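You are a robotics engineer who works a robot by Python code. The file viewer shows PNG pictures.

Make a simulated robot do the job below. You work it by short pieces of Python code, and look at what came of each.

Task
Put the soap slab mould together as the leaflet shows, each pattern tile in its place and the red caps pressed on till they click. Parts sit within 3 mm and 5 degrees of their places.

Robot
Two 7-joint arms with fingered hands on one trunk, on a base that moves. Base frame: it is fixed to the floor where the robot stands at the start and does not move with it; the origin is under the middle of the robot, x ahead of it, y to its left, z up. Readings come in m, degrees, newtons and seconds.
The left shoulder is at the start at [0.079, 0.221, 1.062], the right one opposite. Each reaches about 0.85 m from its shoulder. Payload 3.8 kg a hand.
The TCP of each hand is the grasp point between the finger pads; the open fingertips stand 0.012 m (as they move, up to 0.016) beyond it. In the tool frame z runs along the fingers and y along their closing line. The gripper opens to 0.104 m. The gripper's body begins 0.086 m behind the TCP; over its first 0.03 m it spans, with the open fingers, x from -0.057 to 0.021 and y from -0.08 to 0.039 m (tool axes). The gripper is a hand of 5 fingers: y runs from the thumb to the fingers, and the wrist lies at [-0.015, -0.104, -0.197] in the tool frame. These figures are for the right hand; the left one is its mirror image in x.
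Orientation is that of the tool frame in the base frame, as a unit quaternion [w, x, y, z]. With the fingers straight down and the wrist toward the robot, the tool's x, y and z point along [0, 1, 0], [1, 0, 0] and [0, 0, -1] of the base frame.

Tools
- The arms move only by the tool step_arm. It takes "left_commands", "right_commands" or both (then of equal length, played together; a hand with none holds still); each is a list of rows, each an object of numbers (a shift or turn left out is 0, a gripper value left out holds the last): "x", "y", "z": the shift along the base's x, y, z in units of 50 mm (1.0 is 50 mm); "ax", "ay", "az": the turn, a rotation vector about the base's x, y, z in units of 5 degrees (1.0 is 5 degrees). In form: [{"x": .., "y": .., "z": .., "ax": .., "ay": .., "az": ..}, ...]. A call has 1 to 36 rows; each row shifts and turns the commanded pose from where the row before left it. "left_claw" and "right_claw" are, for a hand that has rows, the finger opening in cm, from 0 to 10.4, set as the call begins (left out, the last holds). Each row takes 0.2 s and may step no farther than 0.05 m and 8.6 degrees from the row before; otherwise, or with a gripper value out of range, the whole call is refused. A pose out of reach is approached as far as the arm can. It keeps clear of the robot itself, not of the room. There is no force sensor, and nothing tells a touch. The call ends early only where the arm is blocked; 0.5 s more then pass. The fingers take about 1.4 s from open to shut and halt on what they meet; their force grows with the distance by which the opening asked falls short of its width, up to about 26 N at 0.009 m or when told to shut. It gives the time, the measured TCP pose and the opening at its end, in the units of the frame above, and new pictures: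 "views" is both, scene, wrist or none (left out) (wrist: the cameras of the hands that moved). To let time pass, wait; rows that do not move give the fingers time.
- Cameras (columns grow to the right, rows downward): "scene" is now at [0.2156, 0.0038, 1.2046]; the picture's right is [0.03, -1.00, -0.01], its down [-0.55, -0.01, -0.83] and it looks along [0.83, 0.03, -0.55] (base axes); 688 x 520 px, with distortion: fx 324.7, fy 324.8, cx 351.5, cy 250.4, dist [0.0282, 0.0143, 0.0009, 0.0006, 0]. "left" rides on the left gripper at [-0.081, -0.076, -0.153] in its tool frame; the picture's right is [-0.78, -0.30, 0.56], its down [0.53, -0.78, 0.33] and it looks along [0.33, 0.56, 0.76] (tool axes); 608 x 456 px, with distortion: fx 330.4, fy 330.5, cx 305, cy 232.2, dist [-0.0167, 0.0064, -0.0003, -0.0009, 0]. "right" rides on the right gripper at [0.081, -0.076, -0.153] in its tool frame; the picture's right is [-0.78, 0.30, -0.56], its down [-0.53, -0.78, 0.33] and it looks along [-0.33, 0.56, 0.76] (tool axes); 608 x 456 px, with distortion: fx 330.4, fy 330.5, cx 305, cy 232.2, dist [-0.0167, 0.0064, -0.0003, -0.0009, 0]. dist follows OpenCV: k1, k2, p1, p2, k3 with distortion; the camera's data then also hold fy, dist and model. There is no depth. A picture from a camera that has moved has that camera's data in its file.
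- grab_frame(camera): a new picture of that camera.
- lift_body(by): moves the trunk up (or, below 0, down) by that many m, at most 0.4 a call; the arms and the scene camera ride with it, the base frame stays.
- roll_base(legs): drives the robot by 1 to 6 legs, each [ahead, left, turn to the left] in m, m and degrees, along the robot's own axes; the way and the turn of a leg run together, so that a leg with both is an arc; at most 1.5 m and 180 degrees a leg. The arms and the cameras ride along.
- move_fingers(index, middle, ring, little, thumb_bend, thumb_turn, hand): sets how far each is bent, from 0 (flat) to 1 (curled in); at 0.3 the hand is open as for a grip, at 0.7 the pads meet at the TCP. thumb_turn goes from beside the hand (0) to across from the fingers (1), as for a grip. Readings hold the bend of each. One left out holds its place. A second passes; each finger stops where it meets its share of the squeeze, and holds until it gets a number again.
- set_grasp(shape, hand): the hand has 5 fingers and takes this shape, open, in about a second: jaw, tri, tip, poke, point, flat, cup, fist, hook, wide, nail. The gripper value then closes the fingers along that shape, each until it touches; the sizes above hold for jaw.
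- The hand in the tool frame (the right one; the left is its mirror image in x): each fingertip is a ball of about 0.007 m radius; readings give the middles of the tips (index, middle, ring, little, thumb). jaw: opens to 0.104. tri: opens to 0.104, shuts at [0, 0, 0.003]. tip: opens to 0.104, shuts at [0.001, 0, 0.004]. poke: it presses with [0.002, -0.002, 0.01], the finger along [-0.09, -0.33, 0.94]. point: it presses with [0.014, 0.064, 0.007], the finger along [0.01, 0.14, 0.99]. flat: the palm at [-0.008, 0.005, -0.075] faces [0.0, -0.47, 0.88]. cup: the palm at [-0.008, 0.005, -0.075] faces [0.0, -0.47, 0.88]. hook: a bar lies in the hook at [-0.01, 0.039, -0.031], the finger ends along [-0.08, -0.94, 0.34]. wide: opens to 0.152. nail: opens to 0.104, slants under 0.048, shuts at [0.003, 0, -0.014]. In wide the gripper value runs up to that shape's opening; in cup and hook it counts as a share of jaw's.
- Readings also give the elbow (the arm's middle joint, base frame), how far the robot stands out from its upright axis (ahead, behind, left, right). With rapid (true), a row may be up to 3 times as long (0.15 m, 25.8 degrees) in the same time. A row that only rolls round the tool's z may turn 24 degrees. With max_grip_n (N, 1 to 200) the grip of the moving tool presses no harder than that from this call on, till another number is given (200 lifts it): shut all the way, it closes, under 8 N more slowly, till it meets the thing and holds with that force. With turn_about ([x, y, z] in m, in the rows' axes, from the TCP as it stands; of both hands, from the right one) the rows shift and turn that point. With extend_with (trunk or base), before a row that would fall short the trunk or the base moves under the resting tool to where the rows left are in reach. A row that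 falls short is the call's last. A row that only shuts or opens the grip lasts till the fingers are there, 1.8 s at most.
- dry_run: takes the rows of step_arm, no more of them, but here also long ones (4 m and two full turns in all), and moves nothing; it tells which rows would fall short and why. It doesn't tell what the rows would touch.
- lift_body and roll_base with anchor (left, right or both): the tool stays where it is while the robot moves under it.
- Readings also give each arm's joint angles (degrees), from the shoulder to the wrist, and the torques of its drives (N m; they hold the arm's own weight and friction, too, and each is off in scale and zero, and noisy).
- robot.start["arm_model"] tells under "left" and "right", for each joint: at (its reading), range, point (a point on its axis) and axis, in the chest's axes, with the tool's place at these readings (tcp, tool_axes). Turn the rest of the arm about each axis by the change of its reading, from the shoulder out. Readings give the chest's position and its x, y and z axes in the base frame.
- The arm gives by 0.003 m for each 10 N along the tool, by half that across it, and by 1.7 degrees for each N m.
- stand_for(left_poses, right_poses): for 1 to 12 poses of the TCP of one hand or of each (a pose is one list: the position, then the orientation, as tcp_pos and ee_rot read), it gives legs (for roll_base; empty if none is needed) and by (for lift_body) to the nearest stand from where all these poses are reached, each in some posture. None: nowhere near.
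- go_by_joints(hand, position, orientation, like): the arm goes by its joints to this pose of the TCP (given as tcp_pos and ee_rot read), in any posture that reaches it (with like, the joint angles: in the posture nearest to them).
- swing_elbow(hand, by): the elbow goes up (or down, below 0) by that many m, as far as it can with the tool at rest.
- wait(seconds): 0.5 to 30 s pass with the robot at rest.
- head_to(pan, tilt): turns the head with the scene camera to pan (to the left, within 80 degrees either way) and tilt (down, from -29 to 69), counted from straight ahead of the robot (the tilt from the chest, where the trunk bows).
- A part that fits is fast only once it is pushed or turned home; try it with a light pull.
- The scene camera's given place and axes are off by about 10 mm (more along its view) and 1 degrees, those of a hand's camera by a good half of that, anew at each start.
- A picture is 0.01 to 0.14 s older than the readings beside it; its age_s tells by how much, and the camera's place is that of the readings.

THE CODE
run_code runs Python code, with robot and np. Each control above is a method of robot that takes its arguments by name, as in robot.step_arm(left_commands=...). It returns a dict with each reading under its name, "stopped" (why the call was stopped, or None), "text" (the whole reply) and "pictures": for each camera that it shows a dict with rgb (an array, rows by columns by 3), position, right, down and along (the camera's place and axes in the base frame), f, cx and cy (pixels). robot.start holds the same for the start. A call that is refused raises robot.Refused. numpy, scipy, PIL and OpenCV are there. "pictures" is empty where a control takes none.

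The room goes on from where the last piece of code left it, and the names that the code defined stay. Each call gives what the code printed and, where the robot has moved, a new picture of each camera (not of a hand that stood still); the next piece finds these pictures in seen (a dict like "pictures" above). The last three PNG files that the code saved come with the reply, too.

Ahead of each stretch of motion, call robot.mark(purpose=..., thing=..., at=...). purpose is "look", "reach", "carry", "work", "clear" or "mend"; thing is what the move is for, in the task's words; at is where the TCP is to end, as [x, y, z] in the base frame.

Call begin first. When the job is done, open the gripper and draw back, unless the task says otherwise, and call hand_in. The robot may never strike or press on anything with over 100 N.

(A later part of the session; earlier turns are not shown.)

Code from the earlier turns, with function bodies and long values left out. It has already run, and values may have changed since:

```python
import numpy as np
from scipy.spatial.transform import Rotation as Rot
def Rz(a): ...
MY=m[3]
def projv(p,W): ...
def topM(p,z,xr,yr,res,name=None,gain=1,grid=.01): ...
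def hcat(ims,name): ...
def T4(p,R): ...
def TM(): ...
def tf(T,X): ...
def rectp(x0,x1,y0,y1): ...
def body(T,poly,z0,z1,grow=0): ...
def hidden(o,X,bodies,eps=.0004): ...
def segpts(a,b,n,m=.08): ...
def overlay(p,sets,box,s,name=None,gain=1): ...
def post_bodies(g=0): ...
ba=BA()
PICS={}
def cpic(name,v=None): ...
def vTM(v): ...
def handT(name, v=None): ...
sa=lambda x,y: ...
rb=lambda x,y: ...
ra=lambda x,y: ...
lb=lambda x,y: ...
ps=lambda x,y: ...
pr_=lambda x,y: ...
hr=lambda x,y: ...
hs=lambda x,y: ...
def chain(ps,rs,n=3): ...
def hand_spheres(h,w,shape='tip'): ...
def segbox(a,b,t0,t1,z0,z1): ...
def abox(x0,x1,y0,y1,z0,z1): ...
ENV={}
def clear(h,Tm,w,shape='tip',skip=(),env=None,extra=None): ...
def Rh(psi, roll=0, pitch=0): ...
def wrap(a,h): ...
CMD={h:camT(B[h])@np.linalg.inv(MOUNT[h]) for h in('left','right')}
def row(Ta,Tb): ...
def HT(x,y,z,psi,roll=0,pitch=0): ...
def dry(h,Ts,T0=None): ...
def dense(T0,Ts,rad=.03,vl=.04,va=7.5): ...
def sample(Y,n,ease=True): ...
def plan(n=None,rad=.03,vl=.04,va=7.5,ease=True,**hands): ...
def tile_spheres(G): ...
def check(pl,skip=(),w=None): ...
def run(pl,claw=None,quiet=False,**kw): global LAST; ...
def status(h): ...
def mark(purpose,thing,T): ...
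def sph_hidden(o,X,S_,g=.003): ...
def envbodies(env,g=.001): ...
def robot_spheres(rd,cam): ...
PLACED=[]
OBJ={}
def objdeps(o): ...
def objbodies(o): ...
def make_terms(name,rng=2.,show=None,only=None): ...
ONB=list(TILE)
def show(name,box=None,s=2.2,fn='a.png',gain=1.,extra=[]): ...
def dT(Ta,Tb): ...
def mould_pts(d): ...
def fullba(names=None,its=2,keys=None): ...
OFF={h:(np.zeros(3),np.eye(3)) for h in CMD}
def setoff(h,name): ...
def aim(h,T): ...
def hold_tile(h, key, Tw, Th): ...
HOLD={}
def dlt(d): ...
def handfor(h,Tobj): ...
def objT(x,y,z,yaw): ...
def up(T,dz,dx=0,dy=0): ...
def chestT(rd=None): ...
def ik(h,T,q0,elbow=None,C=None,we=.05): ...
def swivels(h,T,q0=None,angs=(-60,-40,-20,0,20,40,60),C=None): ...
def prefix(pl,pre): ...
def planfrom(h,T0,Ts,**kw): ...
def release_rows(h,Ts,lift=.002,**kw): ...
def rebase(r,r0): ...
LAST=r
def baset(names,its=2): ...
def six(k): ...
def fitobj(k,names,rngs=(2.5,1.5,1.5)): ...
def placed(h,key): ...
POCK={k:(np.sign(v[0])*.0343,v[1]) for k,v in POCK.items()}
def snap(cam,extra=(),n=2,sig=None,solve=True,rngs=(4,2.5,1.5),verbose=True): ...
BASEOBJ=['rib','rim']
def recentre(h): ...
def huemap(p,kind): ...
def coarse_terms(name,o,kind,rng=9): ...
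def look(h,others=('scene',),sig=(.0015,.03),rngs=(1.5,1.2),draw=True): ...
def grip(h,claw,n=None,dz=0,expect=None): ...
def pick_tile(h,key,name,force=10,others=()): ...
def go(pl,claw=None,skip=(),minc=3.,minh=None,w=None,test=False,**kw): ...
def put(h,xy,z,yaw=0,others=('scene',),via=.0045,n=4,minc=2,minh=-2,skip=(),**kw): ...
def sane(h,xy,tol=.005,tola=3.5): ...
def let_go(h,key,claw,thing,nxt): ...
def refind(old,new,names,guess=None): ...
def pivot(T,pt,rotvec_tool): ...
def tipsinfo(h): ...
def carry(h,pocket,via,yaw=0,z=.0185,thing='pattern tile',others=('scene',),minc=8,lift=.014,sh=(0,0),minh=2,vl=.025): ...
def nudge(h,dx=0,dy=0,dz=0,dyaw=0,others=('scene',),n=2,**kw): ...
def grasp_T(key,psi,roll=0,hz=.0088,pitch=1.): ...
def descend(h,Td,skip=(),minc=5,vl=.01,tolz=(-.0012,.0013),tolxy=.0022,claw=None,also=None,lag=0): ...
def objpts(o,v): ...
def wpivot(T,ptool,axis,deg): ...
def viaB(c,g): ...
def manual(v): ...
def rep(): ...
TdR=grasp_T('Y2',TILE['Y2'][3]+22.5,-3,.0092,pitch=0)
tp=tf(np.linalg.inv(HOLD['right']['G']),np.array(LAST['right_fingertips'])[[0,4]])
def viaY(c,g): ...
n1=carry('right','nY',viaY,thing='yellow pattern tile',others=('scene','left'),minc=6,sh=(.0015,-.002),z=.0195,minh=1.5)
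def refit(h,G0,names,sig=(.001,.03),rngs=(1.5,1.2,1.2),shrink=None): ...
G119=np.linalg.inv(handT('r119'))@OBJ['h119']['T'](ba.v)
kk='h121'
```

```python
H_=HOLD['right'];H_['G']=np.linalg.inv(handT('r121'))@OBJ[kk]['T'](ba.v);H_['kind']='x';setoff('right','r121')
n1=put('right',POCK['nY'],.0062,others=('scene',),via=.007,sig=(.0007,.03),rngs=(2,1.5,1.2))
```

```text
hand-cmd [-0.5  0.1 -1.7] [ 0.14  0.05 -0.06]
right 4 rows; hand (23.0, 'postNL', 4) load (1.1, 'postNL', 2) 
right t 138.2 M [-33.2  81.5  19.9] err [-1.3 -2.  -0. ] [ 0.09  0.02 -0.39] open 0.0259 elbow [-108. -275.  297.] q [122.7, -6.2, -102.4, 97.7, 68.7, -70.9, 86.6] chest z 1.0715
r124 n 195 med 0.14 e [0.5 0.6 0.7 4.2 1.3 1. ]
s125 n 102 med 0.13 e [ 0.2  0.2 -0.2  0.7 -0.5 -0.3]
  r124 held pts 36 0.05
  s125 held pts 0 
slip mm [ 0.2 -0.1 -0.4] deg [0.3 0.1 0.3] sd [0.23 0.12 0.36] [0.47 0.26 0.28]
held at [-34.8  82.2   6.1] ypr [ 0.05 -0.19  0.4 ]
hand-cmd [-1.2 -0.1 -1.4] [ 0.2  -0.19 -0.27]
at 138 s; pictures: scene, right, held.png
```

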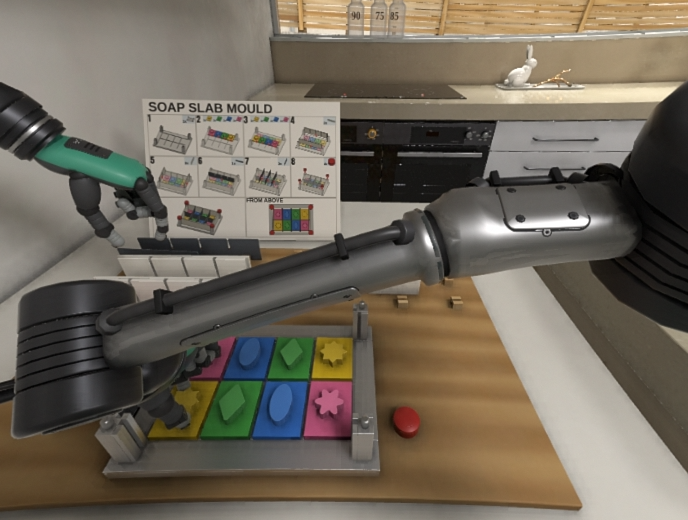

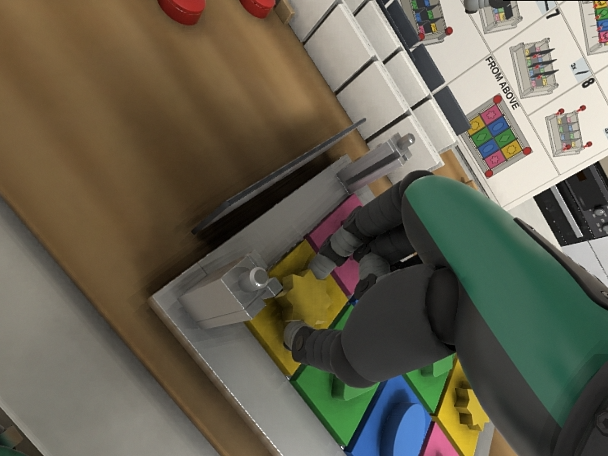

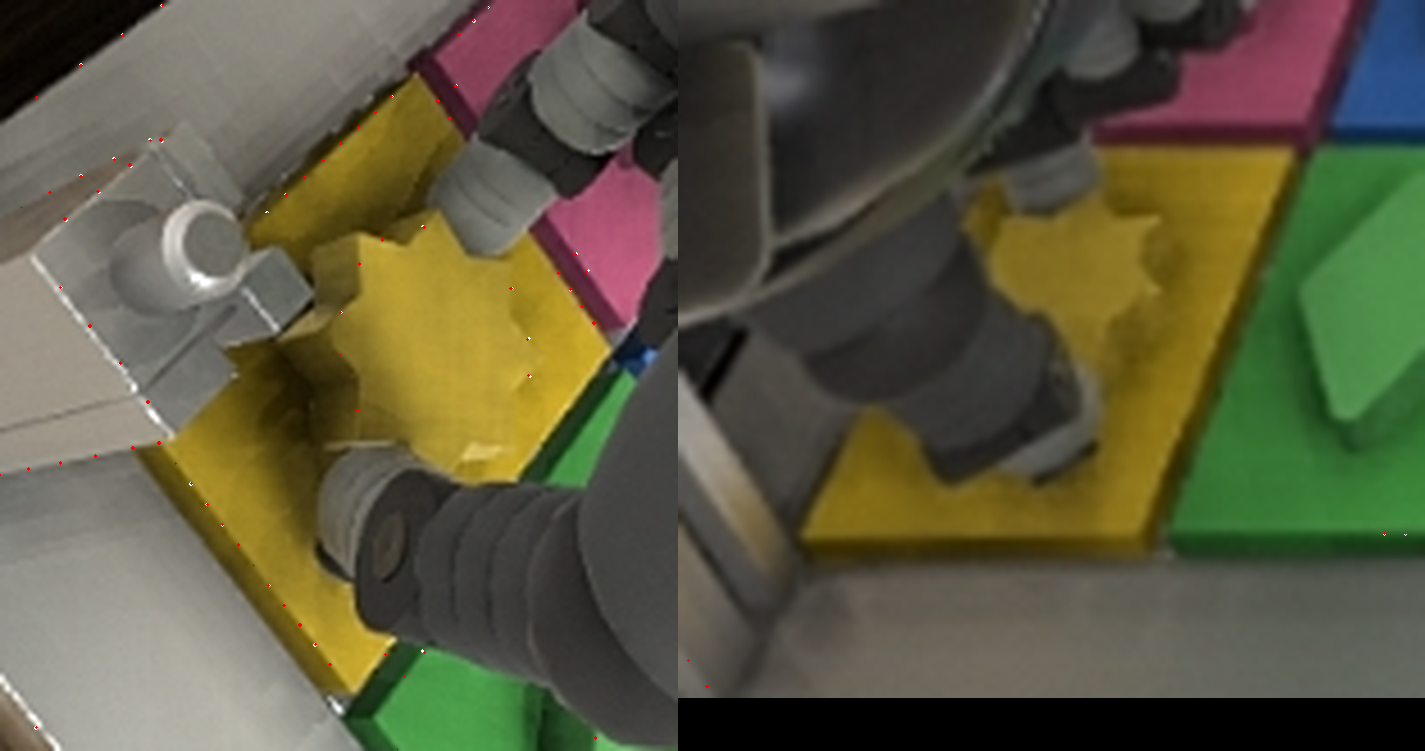

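```python
k=let_go('right','Y2',4.6,'yellow pattern tile',HT(.12,-.24,.125,75))
go(plan(right=[up(CMD['right'],.09,.01,-.01),HT(.12,-.24,.125,75)],rad=.06),minc=8)
n1=snap('right');n2=snap('scene');n3=snap('left');setoff('right',n1);setoff('left',n3)
for kx in PLACED: fitobj(kx,[n1,n2,n3],rngs=(1.5,1.5))
zt=.0532
hcat([topM(cpic('r98'),zt,(.06,.095),(-.135,-.1),.00007,grid=.005),topM(cpic('r73'),zt,(.06,.095),(-.135,-.1),.00007,grid=.005),topM(cpic('r121'),zt,(-.095,-.06),(.1,.135),.00007,grid=.005,gain=1.3)],'a.png')
```

```text
right t 139.9 M [-31.4  83.   19.8] err [ 0.5 -0.4 -0.1] [ 0.09  0.03 -0.3 ] open 0.0438 elbow [-111. -279.  304.] q [122.8, -6.2, -102.4, 97.7, 68.8, -70.9, 86.6] chest z 1.0716
tips [-0.0007  0.0306  0.0047] [-0.0094 -0.0038 -0.0478] [-0.0252 -0.0064 -0.0547] [ 0.0002 -0.0307  0.003 ] [0.52, 0.93, 0.95, 0.97, 0.53, 1.0]
right 13 rows; hand (25.9, 'postNL', 1) load (99, '', 0) 
right t 143.0 M [ 118.3 -242.2  124.1] err [-1.7 -2.2 -0.9] [0.12 0.11 0.09] open 0.0438 elbow [-161. -520.  228.] q [106.0, 43.5, -75.0, 83.1, 111.3, -76.2, -36.1] chest z 1.0711
r126 n 579 med 0.12 e [-0.  -0.2 -0.2  0.1  1.1  0.3]
s127 n 748 med 0.13 e [ 0.2  0.3 -0.   0.5 -0.7 -0.5]
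l128 n 432 med 0.22 e [ 0.3 -1.5  0.3 -2.2  0.9  2.1]
hand-cmd [-0.9 -0.5 -0.2] [ 0.14  0.03 -0.01]
hand-cmd [ 0.2 -2.4 -0.1] [ 0.16 -0.08  0.07]
G2p21 [ 34.  -27.8   6.5] [ 0.02 -0.27 -0.03] sd [0.05 0.05 0.05] [0.15 0.15 0.16] [np.float64(0.11), np.float64(0.08), np.float64(0.12)]
B1bp43 [34.  26.8  6.4] [ 0.06 -0.28 -0.26] sd [0.04 0.05 0.05] [0.14 0.16 0.16] [np.float64(0.13), np.float64(0.06), np.float64(0.14)]
P1p58 [34.3 82.3  6.4] [ 0.56 -0.35 -0.  ] sd [0.05 0.06 0.07] [0.14 0.18 0.19] [np.float64(0.11), np.float64(0.06), np.float64(0.11)]
Y1p70 [ 34.8 -82.7   6.3] [-0.33  0.14  0.06] sd [0.04 0.06 0.07] [0.14 0.19 0.18] [np.float64(0.06), np.float64(0.08), np.float64(0.11)]
G1bp94 [-34.9  28.    6.5] [-0.06 -0.27 -0.29] sd [0.05 0.05 0.06] [0.15 0.17 0.2 ] [np.float64(0.09), np.float64(0.1), np.float64(0.09)]
P2p105 [-34.4 -82.    6.3] [-0.62 -0.01 -0.36] sd [0.05 0.07 0.09] [0.15 0.22 0.2 ] [np.float64(0.09), np.float64(0.08), np.float64(0.07)]
B2p114 [-35.3 -27.3   6.5] [-0.11 -0.19 -0.18] sd [0.04 0.05 0.05] [0.14 0.17 0.15] [np.float64(0.09), np.float64(0.06), np.float64(0.1)]
Y2p125 [-34.2  82.7   6.5] [ 0.36 -0.27  0.09] sd [0.05 0.07 0.1 ] [0.17 0.23 0.24] [np.float64(0.11), np.float64(0.08), np.float64(0.04)]
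at 143 s; pictures: scene, right, a.png
```

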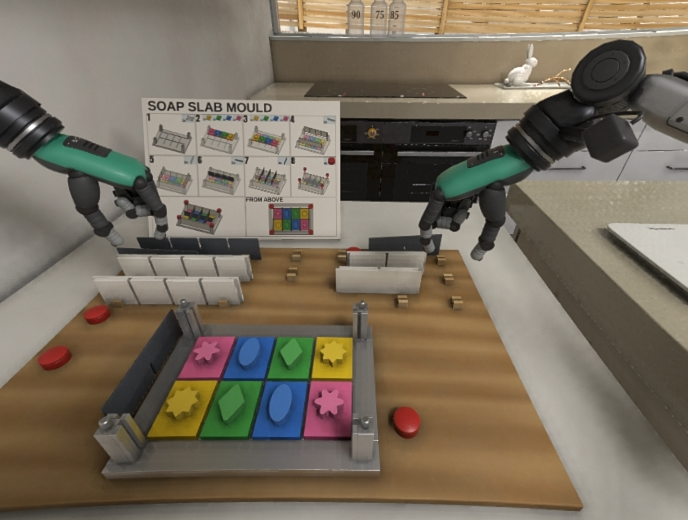

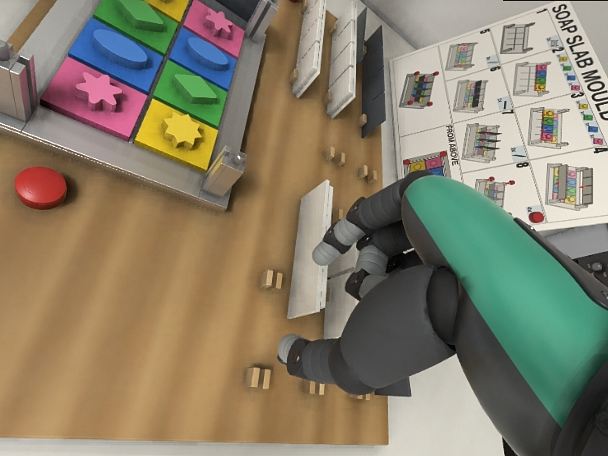

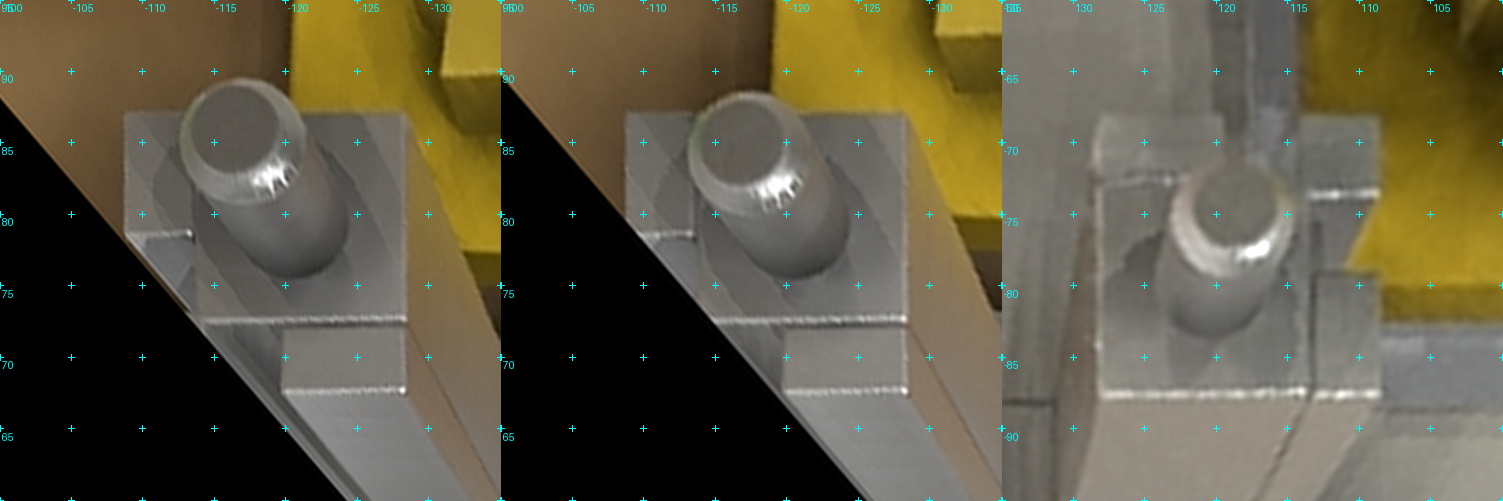

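```python
WD=dict(tb=.004,tp=.0065,H=.051,LbL=.226,LpL=.216,LbS=.144,LpS=.134,gw=.004,td=.0028,HD=.050,LDL=.226,LDS=.146,sw=.004,sh=.025)
WDk=list(WD);ba.par('wd',list(WD.values()),[.0008,.001,.002,.003,.003,.003,.003,.001,.001,.002,.004,.003,.001,.003])
def boxpts(x0,x1,y0,y1,z0,z1,ny=14,nz=5,nx=1):
    o=[]
    for z in(z0,z1):
        o+=[segpts([x,y0,z],[x,y1,z],ny,.06) for x in(x0,x1)]
        if nx: o+=[segpts([x0,y,z],[x1,y,z],nx,.5) for y in(y0,y1)]
    o+=[segpts([x,y,z0],[x,y,z1],nz,.12) for x in(x0,x1) for y in(y0,y1)];return np.concatenate(o)
def wall_boxes(kind,d):
    tb,tp,H,g=d['tb']/2,d['tp'],d['H'],d['gw']/2
    if kind=='LW': Lb,ys=d['LbL']/2,[-d['LpL']/2,-.055-g,-.055+g,-g,g,.055-g,.055+g,d['LpL']/2]
    elif kind=='SW': Lb,ys=d['LbS']/2,[-d['LpS']/2,-g,g,d['LpS']/2]
    if kind in('LW','SW'): return [(-tb,tb,-Lb,Lb,-H,0)]+[(-tb-tp,-tb,ys[i],ys[i+1],-H,0) for i in range(0,len(ys),2)]
    t,H,s=d['td']/2,d['HD'],d['sw']/2
    if kind=='DL': L=d['LDL']/2;ys=[-L,-.055-s,-.055+s,-s,s,.055-s,.055+s,L];return [(-t,t,-L,L,-H,-d['sh'])]+[(-t,t,ys[i],ys[i+1],-d['sh'],0) for i in range(0,8,2)]
    L=d['LDS']/2;return [(-t,t,-L,L,-H+d['sh'],0),(-t,t,-L,-s,-H,-H+d['sh']),(-t,t,s,L,-H,-H+d['sh'])]
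def wall_pts(kind,d):
    B_=wall_boxes(kind,d);o=[]
    if kind in('LW','SW'):
        x0,x1,y0,y1,z0,z1=B_[0];o+=[segpts([x1,y0,z],[x1,y1,z],32,.03) for z in(z0,z1)]+[segpts([x,y,z0],[x,y,z1],7,.1) for x in(x0,x1) for y in(y0,y1)]+[segpts([x0,y,z],[x1,y,z],2,.4) for y in(y0,y1) for z in(z0,z1)]
        for x0,x1,y0,y1,z0,z1 in B_[1:]: o+=[segpts([x0,y0,z],[x0,y1,z],8,.1) for z in(z0,z1)]+[segpts([x0,y,z0],[x0,y,z1],5,.12) for y in(y0,y1)]+[segpts([x0,y,z1],[x1,y,z1],2,.3) for y in(y0,y1)]
    else:
        t=d['td']/2;L=B_[0][3];H=d['HD'];o+=[segpts([x,y,-H],[x,y,0],9,.08) for x in(-t,t) for y in(-L,L)]
        zs,zo=(0,-H) if kind=='DL' else (-H,0)
        o+=[segpts([x,-L,zo],[x,L,zo],30,.03) for x in(-t,t)]
        for b in B_[1:]:
            o+=[segpts([x,b[2],zs],[x,b[3],zs],8 if kind=='DL' else 14,.08) for x in(-t,t)]
            o+=[segpts([x,y,b[4]],[x,y,b[5]],3,.2) for x in(-t,t) for y in b[2:4] if abs(abs(y)-L)>1e-6 and abs(y)<.06]
    return np.concatenate(o)
def wall_bodies(kind,T,d=None): return [body(T,rectp(*b[:4]),b[4],b[5]) for b in wall_boxes(kind,d or WD)]
def wdv(v): return dict(zip(WDk,v['wd']))
ba.par('zb',[-.0152],.001)
def addwall(k,kind,init,sig=(.004,.004,3,1.)):
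    ba.par(k,init,sig)  # x,y,yaw,lean
    def T(v):
        a=v[k];H=wdv(v)['H' if kind in('LW','SW') else 'HD'];return vTM(v)@T4([a[0],a[1],v['zb'][0]],Rz(a[2])@Rot.from_euler('y',a[3],degrees=True).as_matrix())@T4([0,0,H],np.eye(3))
    OBJ[k]=dict(T=T,pts=lambda v:wall_pts(kind,wdv(v)),bodies=lambda T:wall_bodies(kind,T,wdv(ba.v)),deps=[k,'wd','zb'],kind=kind)
for k,kind,i in [('LW1','LW',[.1608,.1885,0,0]),('LW2','LW',[.2203,.1885,0,0]),('SW1','SW',[.186,-.1507,178.8,0]),('SW2','SW',[.2385,-.1685,-.5,0]),('DL','DL',[.2828,.188,0,0]),('D1','DS',[.018,.149,89.1,0]),('D2','DS',[.2415,.2445,-5,0]),('D3','DS',[.2985,-.2105,5.5,0])]: addwall(k,kind,i)
WALLS=['LW1','LW2','SW1','SW2','DL','D1','D2','D3']
def wshow(nm,box,s,fn=None,gain=1.2,objs=WALLS):
    p=cpic(nm);bod=post_bodies()+[b for o in objs for b in objbodies(o)];sets=[]
    for o in objs:
        T,q=objpts(o,ba.v);W=tf(T,q[:,:3]);sets.append((projv(p,W[~hidden(p['position'],W,bod)]),'red'))
    return overlay(p,sets,box,s,fn,gain)
wshow('r6',(120,0,500,200),4.2,'a.png');wshow('r98',(100,0,440,200),4.5,'b.png');wshow('l97',(220,0,440,456),3,'c.png',1.6)
```

```text
at 143 s; pictures: a.png, b.png, c.png
```

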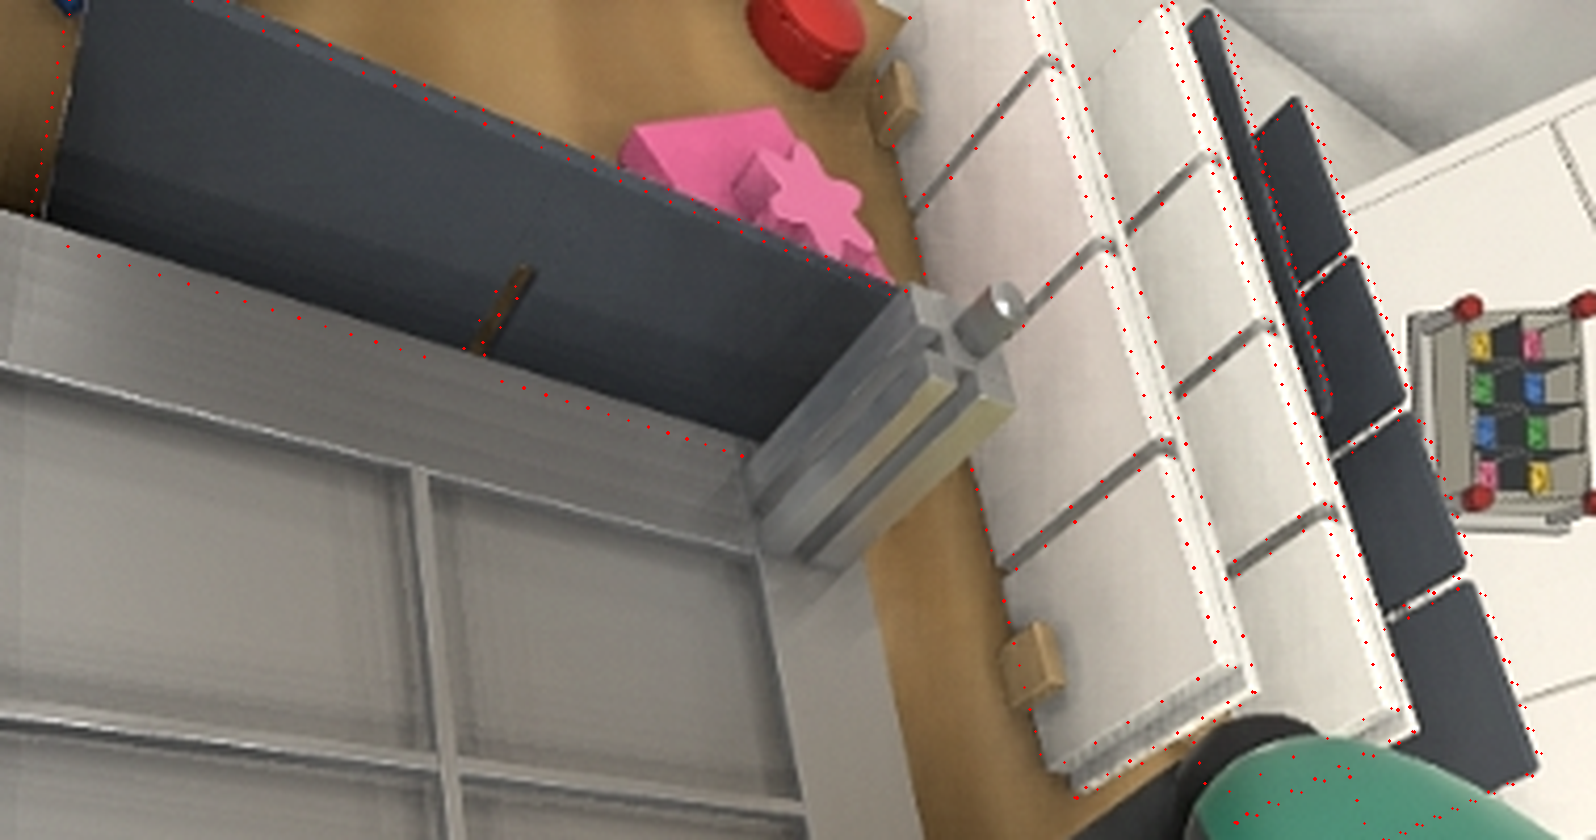

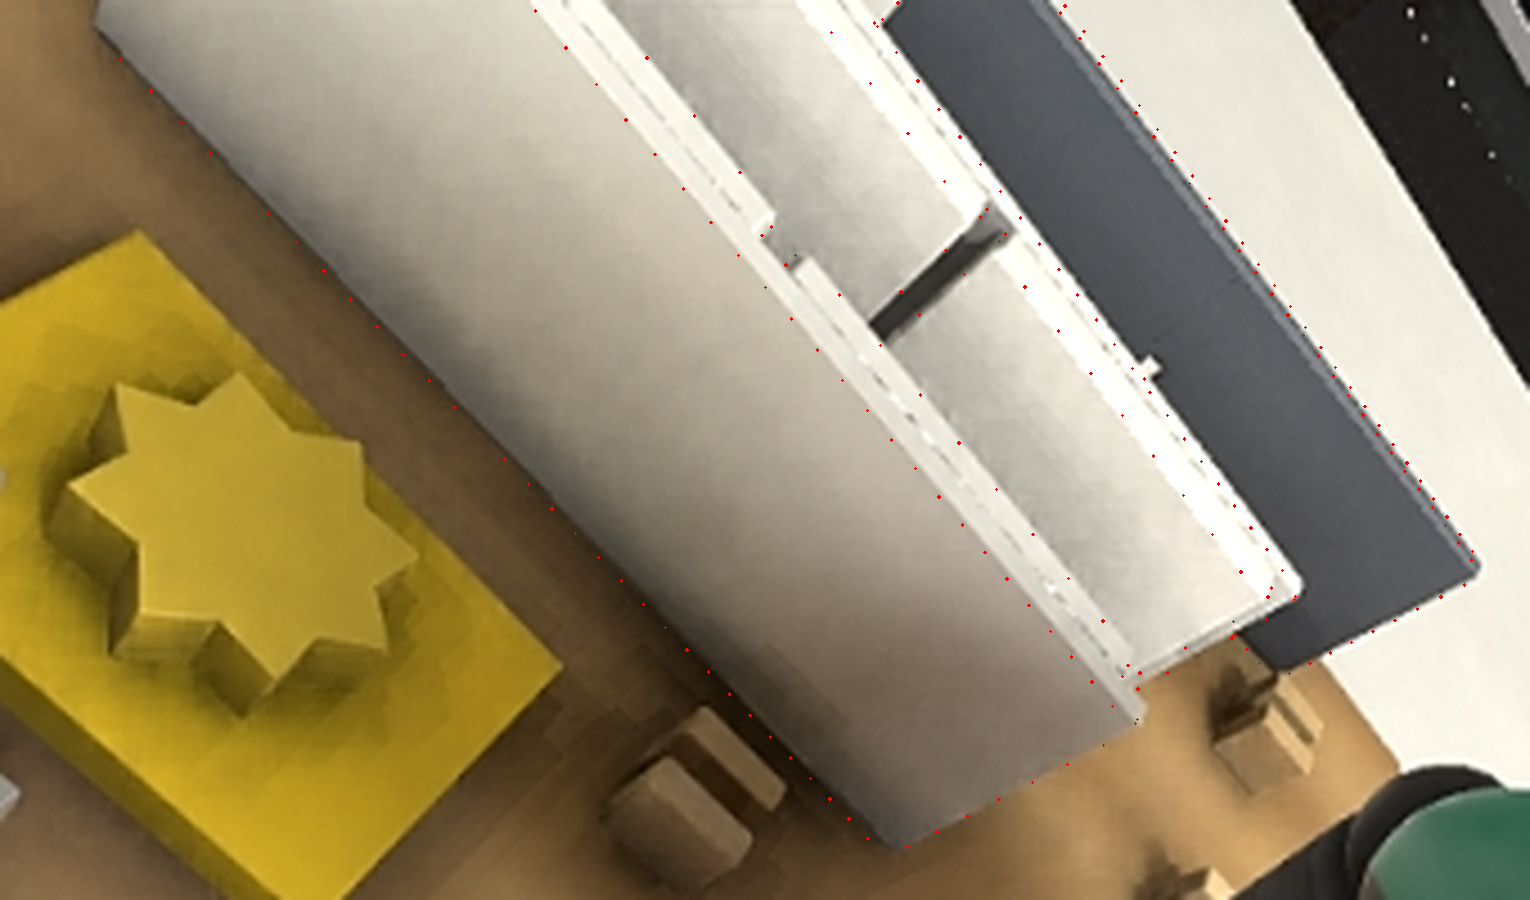

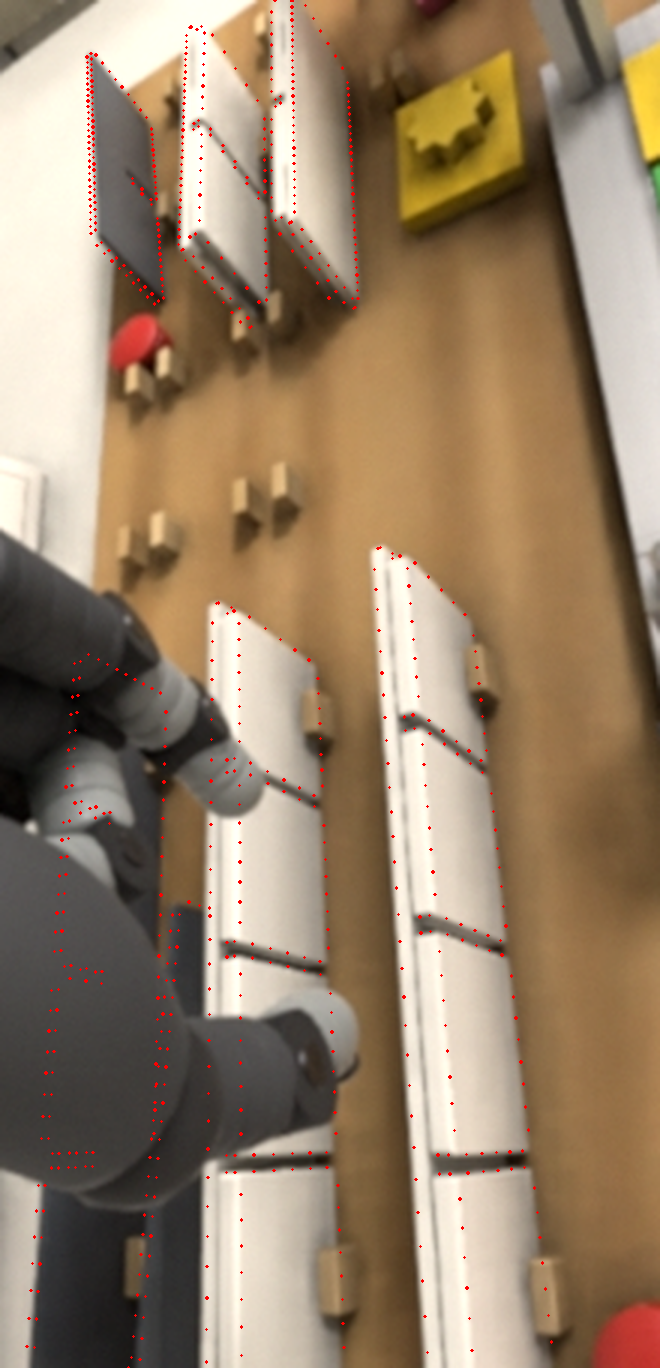

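```python
import inspect, time
for k,(T,hs) in ENV.items(): print(k,(T[:3,3]*1000).round(1),round(np.degrees(np.arctan2(T[1,0],T[0,0])),1),(np.array(hs)*1000).round(1))
print(WD, ba.v['wd'], ba.pr['wd'])
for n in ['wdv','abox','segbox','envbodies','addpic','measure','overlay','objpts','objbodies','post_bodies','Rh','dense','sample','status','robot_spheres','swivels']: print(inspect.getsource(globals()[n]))
print(list(PICS))
print(BASEOBJ,ONB,PLACED,WALLS)
```

```text
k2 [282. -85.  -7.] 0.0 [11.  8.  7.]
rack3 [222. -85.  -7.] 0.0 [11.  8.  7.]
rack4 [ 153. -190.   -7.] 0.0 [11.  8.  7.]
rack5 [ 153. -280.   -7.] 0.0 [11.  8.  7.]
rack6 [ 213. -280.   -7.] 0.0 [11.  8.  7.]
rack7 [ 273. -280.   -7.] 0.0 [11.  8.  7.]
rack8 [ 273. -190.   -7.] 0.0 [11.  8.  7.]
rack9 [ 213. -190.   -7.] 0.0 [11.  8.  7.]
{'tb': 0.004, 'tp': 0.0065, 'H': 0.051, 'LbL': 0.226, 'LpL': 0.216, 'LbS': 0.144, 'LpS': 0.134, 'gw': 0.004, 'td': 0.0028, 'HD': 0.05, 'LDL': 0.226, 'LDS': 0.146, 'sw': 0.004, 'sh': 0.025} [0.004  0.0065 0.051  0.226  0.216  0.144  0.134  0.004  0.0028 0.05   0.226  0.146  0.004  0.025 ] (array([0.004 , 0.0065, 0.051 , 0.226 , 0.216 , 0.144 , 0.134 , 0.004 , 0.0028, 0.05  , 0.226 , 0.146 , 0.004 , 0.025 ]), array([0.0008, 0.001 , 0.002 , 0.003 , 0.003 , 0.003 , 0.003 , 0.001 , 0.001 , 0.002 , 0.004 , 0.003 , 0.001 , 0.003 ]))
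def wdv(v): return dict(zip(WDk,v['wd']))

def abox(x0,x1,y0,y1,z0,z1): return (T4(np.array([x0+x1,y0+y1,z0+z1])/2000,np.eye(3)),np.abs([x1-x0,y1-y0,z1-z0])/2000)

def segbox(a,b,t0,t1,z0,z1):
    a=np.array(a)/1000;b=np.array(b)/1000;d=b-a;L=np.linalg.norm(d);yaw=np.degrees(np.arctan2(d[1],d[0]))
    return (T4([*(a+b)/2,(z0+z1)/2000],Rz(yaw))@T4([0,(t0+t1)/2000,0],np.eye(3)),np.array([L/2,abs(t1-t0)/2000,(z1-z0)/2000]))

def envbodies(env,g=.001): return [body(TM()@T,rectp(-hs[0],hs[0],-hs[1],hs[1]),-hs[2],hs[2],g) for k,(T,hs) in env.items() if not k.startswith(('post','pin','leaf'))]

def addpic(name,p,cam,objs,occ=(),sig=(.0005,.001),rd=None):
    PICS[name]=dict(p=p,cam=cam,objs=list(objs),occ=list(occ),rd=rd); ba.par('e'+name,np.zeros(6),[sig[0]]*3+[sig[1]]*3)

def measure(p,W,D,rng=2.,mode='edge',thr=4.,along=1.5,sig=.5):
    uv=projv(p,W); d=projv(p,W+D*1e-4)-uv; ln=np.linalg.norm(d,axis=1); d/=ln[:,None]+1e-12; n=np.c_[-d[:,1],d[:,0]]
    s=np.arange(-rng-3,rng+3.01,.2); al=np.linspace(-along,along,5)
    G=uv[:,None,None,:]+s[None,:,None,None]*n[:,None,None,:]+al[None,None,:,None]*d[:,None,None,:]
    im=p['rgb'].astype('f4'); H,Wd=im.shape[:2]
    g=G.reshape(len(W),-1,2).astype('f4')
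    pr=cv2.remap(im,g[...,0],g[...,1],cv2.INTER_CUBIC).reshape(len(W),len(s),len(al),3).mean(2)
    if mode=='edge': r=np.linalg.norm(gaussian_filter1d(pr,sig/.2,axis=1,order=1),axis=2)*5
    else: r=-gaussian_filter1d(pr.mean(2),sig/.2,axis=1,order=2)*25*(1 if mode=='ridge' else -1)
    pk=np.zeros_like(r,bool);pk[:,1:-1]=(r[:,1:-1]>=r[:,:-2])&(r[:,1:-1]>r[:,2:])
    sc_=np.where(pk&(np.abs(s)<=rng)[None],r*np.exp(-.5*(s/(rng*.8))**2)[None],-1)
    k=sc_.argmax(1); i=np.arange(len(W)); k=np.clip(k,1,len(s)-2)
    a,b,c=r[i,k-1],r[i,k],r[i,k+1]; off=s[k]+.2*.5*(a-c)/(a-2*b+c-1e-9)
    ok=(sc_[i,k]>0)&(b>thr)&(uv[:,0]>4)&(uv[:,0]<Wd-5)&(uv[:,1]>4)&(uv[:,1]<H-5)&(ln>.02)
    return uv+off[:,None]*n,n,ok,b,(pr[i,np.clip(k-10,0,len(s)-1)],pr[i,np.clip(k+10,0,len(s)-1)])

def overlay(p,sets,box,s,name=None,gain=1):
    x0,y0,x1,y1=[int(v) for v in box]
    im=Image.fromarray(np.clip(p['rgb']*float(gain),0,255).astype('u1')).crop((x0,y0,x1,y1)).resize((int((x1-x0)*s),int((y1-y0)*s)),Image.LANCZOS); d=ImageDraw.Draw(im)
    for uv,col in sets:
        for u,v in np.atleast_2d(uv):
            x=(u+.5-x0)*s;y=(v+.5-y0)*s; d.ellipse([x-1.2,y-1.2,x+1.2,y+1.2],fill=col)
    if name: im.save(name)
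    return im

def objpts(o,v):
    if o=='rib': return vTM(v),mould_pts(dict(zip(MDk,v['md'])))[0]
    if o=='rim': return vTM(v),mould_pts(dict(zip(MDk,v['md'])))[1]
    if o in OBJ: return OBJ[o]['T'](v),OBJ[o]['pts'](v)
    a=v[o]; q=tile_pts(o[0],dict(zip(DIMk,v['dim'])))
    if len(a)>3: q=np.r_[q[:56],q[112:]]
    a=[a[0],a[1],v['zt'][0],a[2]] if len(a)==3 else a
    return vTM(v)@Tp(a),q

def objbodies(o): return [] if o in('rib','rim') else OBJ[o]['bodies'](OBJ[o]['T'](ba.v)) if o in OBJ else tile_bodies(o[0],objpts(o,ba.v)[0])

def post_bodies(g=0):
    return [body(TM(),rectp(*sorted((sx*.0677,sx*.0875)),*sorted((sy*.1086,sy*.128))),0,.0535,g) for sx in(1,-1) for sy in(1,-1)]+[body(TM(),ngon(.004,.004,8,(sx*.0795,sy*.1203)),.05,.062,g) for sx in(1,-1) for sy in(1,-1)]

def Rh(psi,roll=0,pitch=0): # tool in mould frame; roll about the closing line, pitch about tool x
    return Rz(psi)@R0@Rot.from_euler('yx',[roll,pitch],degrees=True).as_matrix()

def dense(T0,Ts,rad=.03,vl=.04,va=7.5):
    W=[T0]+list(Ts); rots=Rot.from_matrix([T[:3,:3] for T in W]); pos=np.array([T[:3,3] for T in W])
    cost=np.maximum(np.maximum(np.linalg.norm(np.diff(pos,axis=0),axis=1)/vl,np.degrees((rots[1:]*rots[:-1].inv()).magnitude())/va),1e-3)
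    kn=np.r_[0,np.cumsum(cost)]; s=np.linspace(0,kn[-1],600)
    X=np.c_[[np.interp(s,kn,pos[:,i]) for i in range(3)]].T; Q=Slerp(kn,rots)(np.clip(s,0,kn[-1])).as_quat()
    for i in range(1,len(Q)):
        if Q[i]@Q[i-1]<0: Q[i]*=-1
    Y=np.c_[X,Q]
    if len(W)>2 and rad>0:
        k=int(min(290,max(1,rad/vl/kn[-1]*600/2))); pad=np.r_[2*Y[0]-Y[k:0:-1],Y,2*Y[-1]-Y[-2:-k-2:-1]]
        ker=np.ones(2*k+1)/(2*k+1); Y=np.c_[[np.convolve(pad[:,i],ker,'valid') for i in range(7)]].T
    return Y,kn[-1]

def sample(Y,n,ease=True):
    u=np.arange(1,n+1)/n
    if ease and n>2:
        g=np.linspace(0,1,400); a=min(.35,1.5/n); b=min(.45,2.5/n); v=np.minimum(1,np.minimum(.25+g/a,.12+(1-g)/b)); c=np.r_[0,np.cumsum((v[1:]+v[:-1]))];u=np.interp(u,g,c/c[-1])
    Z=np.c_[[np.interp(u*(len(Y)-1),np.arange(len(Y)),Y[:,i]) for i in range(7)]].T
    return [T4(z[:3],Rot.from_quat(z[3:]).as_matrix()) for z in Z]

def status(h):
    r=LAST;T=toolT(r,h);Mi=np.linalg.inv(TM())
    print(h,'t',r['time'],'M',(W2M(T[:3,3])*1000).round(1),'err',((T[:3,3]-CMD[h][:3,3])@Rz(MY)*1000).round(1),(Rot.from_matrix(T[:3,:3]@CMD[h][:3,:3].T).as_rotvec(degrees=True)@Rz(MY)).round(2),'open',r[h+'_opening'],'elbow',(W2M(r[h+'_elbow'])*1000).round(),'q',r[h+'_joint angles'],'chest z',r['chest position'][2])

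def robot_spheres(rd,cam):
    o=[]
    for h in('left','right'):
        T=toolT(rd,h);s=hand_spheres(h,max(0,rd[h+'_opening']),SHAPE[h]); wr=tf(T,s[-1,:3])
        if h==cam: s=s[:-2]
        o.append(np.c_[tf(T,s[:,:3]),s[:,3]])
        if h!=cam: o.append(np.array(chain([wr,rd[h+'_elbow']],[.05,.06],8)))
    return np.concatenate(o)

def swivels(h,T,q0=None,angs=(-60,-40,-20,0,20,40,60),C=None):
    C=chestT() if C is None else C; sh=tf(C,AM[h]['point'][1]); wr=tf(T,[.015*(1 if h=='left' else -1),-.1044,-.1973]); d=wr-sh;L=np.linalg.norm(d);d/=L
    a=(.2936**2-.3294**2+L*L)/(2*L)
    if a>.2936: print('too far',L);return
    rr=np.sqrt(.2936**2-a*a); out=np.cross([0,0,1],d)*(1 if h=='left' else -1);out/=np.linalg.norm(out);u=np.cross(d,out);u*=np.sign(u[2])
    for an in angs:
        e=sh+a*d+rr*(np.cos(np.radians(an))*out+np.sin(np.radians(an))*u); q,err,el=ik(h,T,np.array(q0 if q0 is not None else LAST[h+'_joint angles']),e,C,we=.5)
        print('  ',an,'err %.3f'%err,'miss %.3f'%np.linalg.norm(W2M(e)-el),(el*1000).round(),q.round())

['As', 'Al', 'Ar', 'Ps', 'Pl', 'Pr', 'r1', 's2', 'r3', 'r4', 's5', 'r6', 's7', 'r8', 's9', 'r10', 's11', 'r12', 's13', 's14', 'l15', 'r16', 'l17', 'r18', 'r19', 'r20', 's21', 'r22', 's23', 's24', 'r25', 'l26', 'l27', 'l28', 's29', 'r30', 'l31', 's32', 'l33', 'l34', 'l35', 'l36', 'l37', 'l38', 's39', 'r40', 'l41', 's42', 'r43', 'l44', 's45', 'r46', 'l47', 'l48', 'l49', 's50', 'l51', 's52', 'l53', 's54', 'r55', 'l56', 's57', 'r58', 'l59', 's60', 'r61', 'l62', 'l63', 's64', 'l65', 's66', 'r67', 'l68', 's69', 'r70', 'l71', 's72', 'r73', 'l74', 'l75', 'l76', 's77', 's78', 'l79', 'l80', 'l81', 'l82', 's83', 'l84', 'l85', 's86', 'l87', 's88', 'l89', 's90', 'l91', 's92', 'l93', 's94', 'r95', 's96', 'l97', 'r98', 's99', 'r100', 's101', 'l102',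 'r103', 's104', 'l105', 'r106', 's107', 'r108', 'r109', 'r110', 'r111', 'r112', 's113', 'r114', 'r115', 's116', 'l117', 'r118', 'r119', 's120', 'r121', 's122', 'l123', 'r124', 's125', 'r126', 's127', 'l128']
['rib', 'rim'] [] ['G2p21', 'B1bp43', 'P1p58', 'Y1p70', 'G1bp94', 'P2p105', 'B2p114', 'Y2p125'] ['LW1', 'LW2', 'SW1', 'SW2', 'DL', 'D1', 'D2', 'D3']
at 143 s; pictures: none, as the robot has not moved
```

```python
from PIL import Image
ns=[snap(c) for c in ('scene','left','right')]
print(ns)
for nm in ns:
    p=cpic(nm);H,W=p['rgb'].shape[:2];wshow(nm,(0,0,W,H),2,nm[0]+'_now.png',1.5 if nm[0]=='l' else 1.1)
```

```text
s129 n 749 med 0.08 e [ 0.1  0.3 -0.1  0.5 -0.4 -0.1]
l130 n 436 med 0.12 e [ 0.2 -1.4  0.4 -2.   1.3  1.6]
r131 n 577 med 0.1 e [ 0.2 -0.4 -0.3 -0.4  0.8 -0. ]
['s129', 'l130', 'r131']
at 143 s; pictures: s_now.png, l_now.png, r_now.png
```

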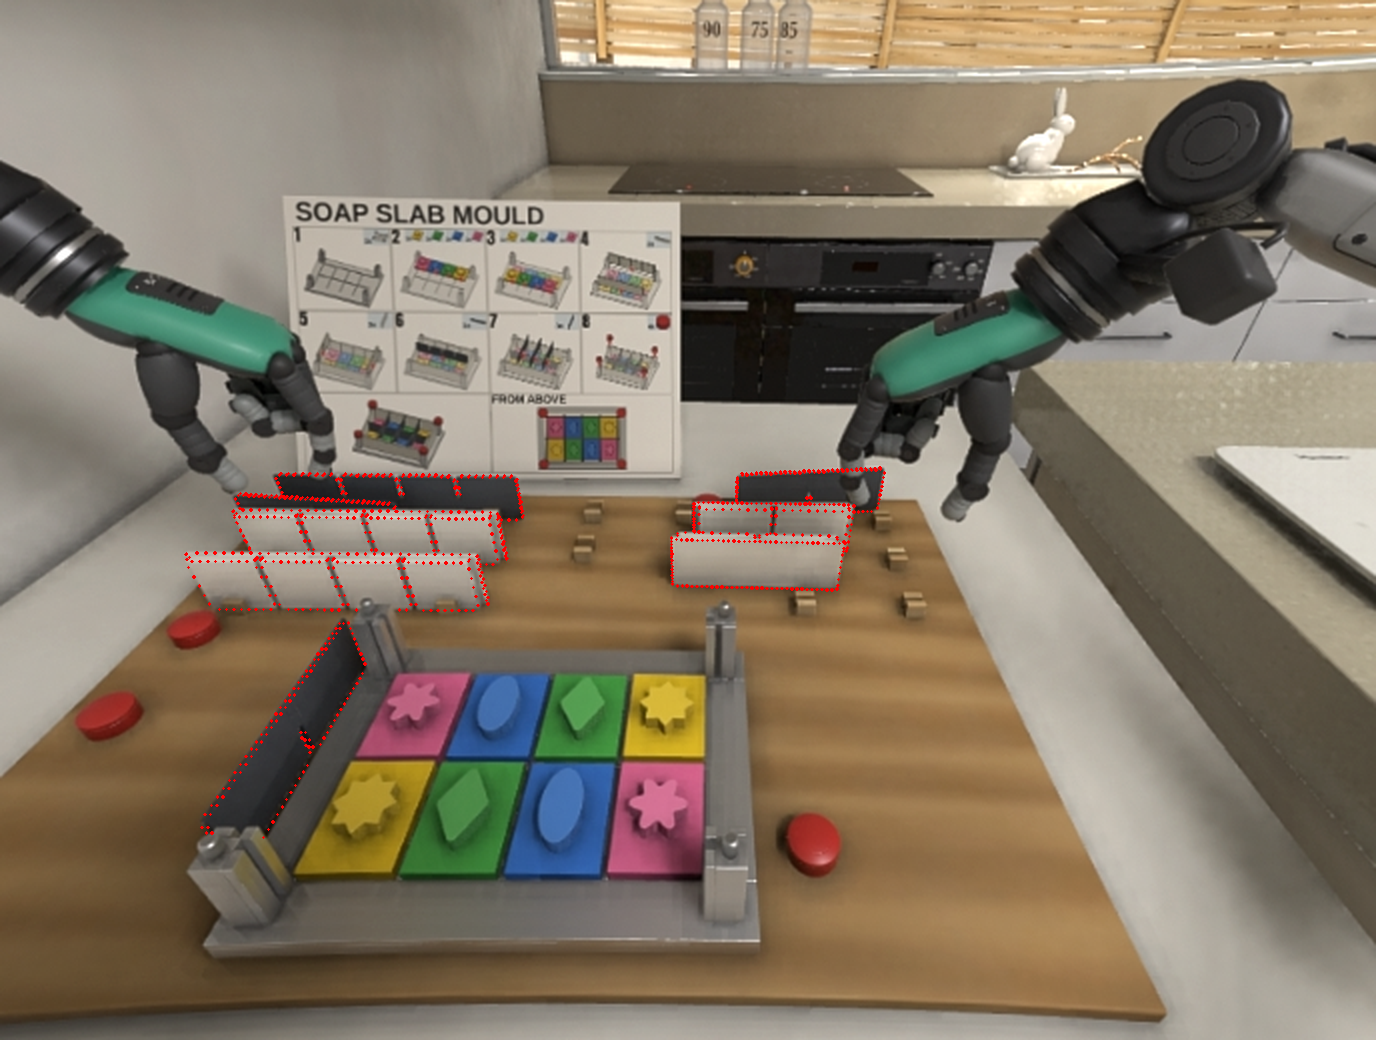

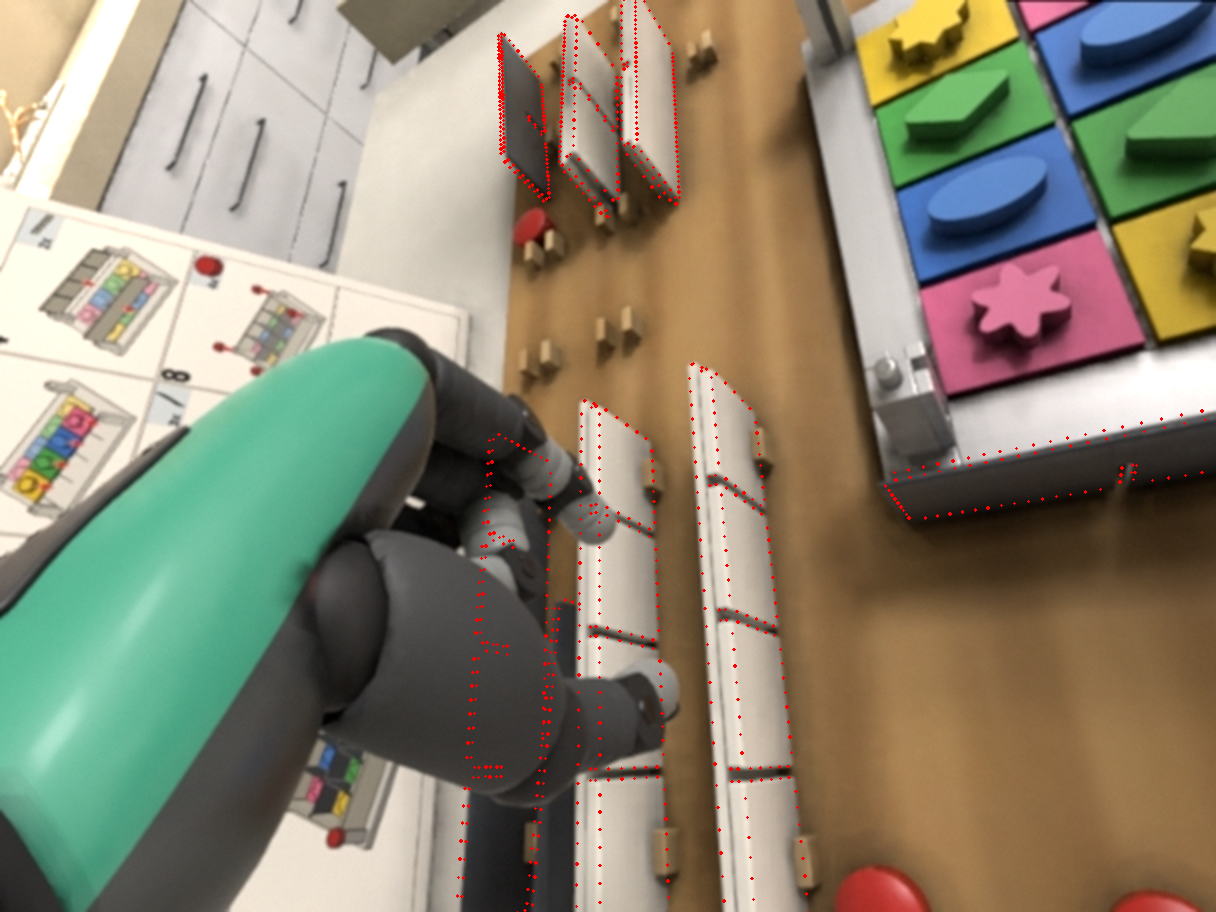

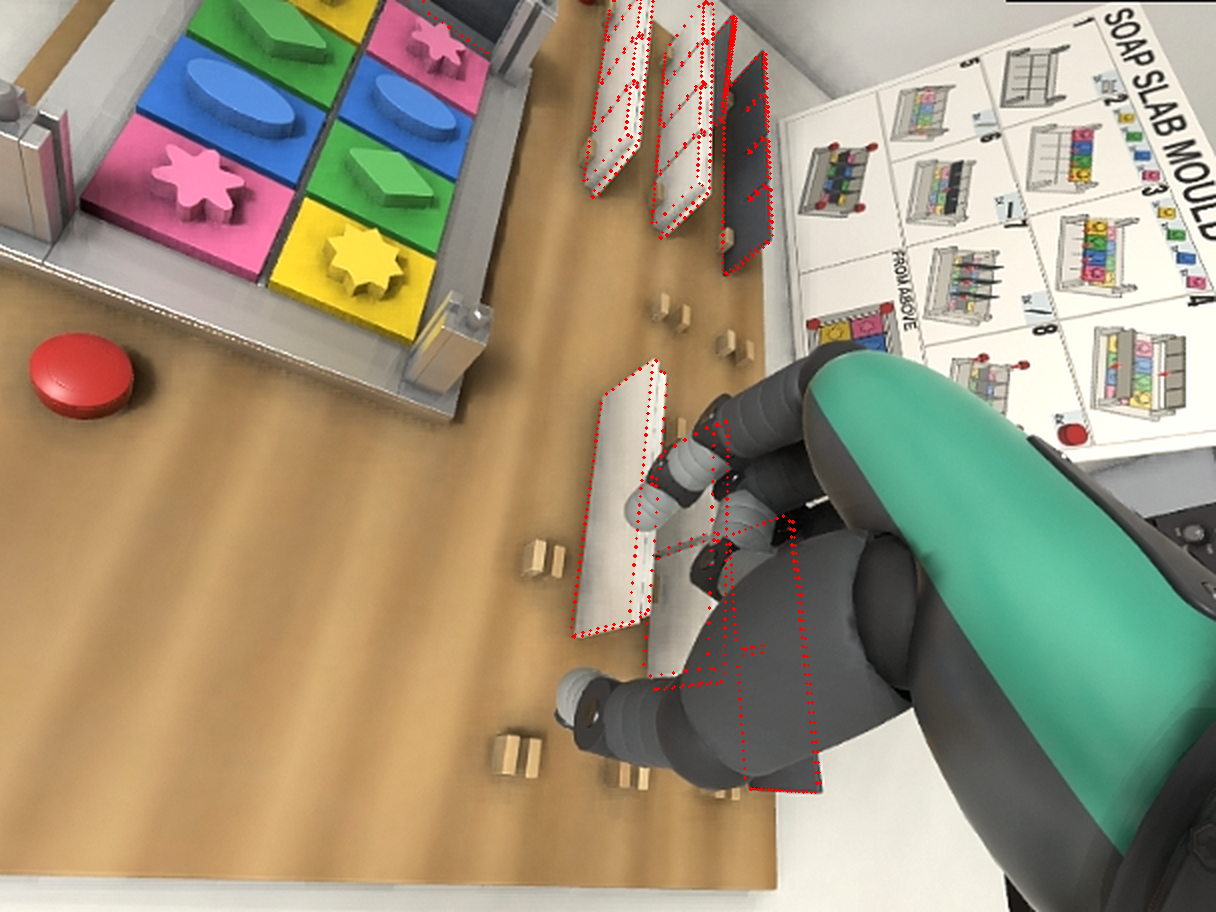

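```python
for k,(T,hs) in ENV.items(): print(k,(T[:3,3]*1000).round(1),round(np.degrees(np.arctan2(T[1,0],T[0,0])),1),(np.array(hs)*1000).round(1))
a=overlay(cpic('l130'),[],(270,170,410,340),6,None,1.3);b=wshow('l130',(270,170,410,340),6,None,1.3);hcat([a,b],'a.png')
a=overlay(cpic('l130'),[],(240,0,370,130),6,None,1.3);b=wshow('l130',(240,0,370,130),6,None,1.3);hcat([a,b],'b.png')
a=overlay(cpic('r131'),[],(280,0,400,145),6,None,1.);b=wshow('r131',(280,0,400,145),6,None,1.);hcat([a,b],'c.png')
```

```text
postFL [ 77.3 118.3  26.8] 0.0 [10.  10.  26.8]
pinFL [ 79.5 120.3  58. ] 0.0 [4. 4. 5.]
postFR [  77.3 -118.3   26.8] 0.0 [10.  10.  26.8]
pinFR [  79.5 -120.3   58. ] 0.0 [4. 4. 5.]
postNL [-77.3 118.3  26.8] 0.0 [10.  10.  26.8]
pinNL [-79.5 120.3  58. ] 0.0 [4. 4. 5.]
postNR [ -77.3 -118.3   26.8] 0.0 [10.  10.  26.8]
pinNR [ -79.5 -120.3   58. ] 0.0 [4. 4. 5.]
LW1 [158.2 188.6  11. ] 0.0 [  5.2 113.   25. ]
LW2 [217.2 188.6  11. ] 0.0 [  5.2 113.   25. ]
DL [282.5 188.5  10.5] 0.0 [  1.5 113.5  24.5]
D2 [241.5 244.5  10.5] 84.9 [73.8  1.5 24.5]
SW1 [ 189.5 -151.2   11. ] 88.4 [72.   5.5 25. ]
SW2 [ 235.  -168.4   11. ] 89.4 [71.5  5.2 25. ]
D3 [ 298.8 -211.    10.5] 95.6 [73.3  1.5 24.5]
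D1 [ 18.  149.   10.8] -0.9 [72.8  1.5 24.8]
leaf [440. 130. 106.] 0.0 [  6. 210. 150.]
rack0 [282.   4.  -7.] 0.0 [11.  8.  7.]
rack1 [222.   4.  -7.] 0.0 [11.  8.  7.]
rack2 [282. -85.  -7.] 0.0 [11.  8.  7.]
rack3 [222. -85.  -7.] 0.0 [11.  8.  7.]
rack4 [ 153. -190.   -7.] 0.0 [11.  8.  7.]
rack5 [ 153. -280.   -7.] 0.0 [11.  8.  7.]
rack6 [ 213. -280.   -7.] 0.0 [11.  8.  7.]
rack7 [ 273. -280.   -7.] 0.0 [11.  8.  7.]
rack8 [ 273. -190.   -7.] 0.0 [11.  8.  7.]
rack9 [ 213. -190.   -7.] 0.0 [11.  8.  7.]
at 143 s; pictures: a.png, b.png, c.png
```

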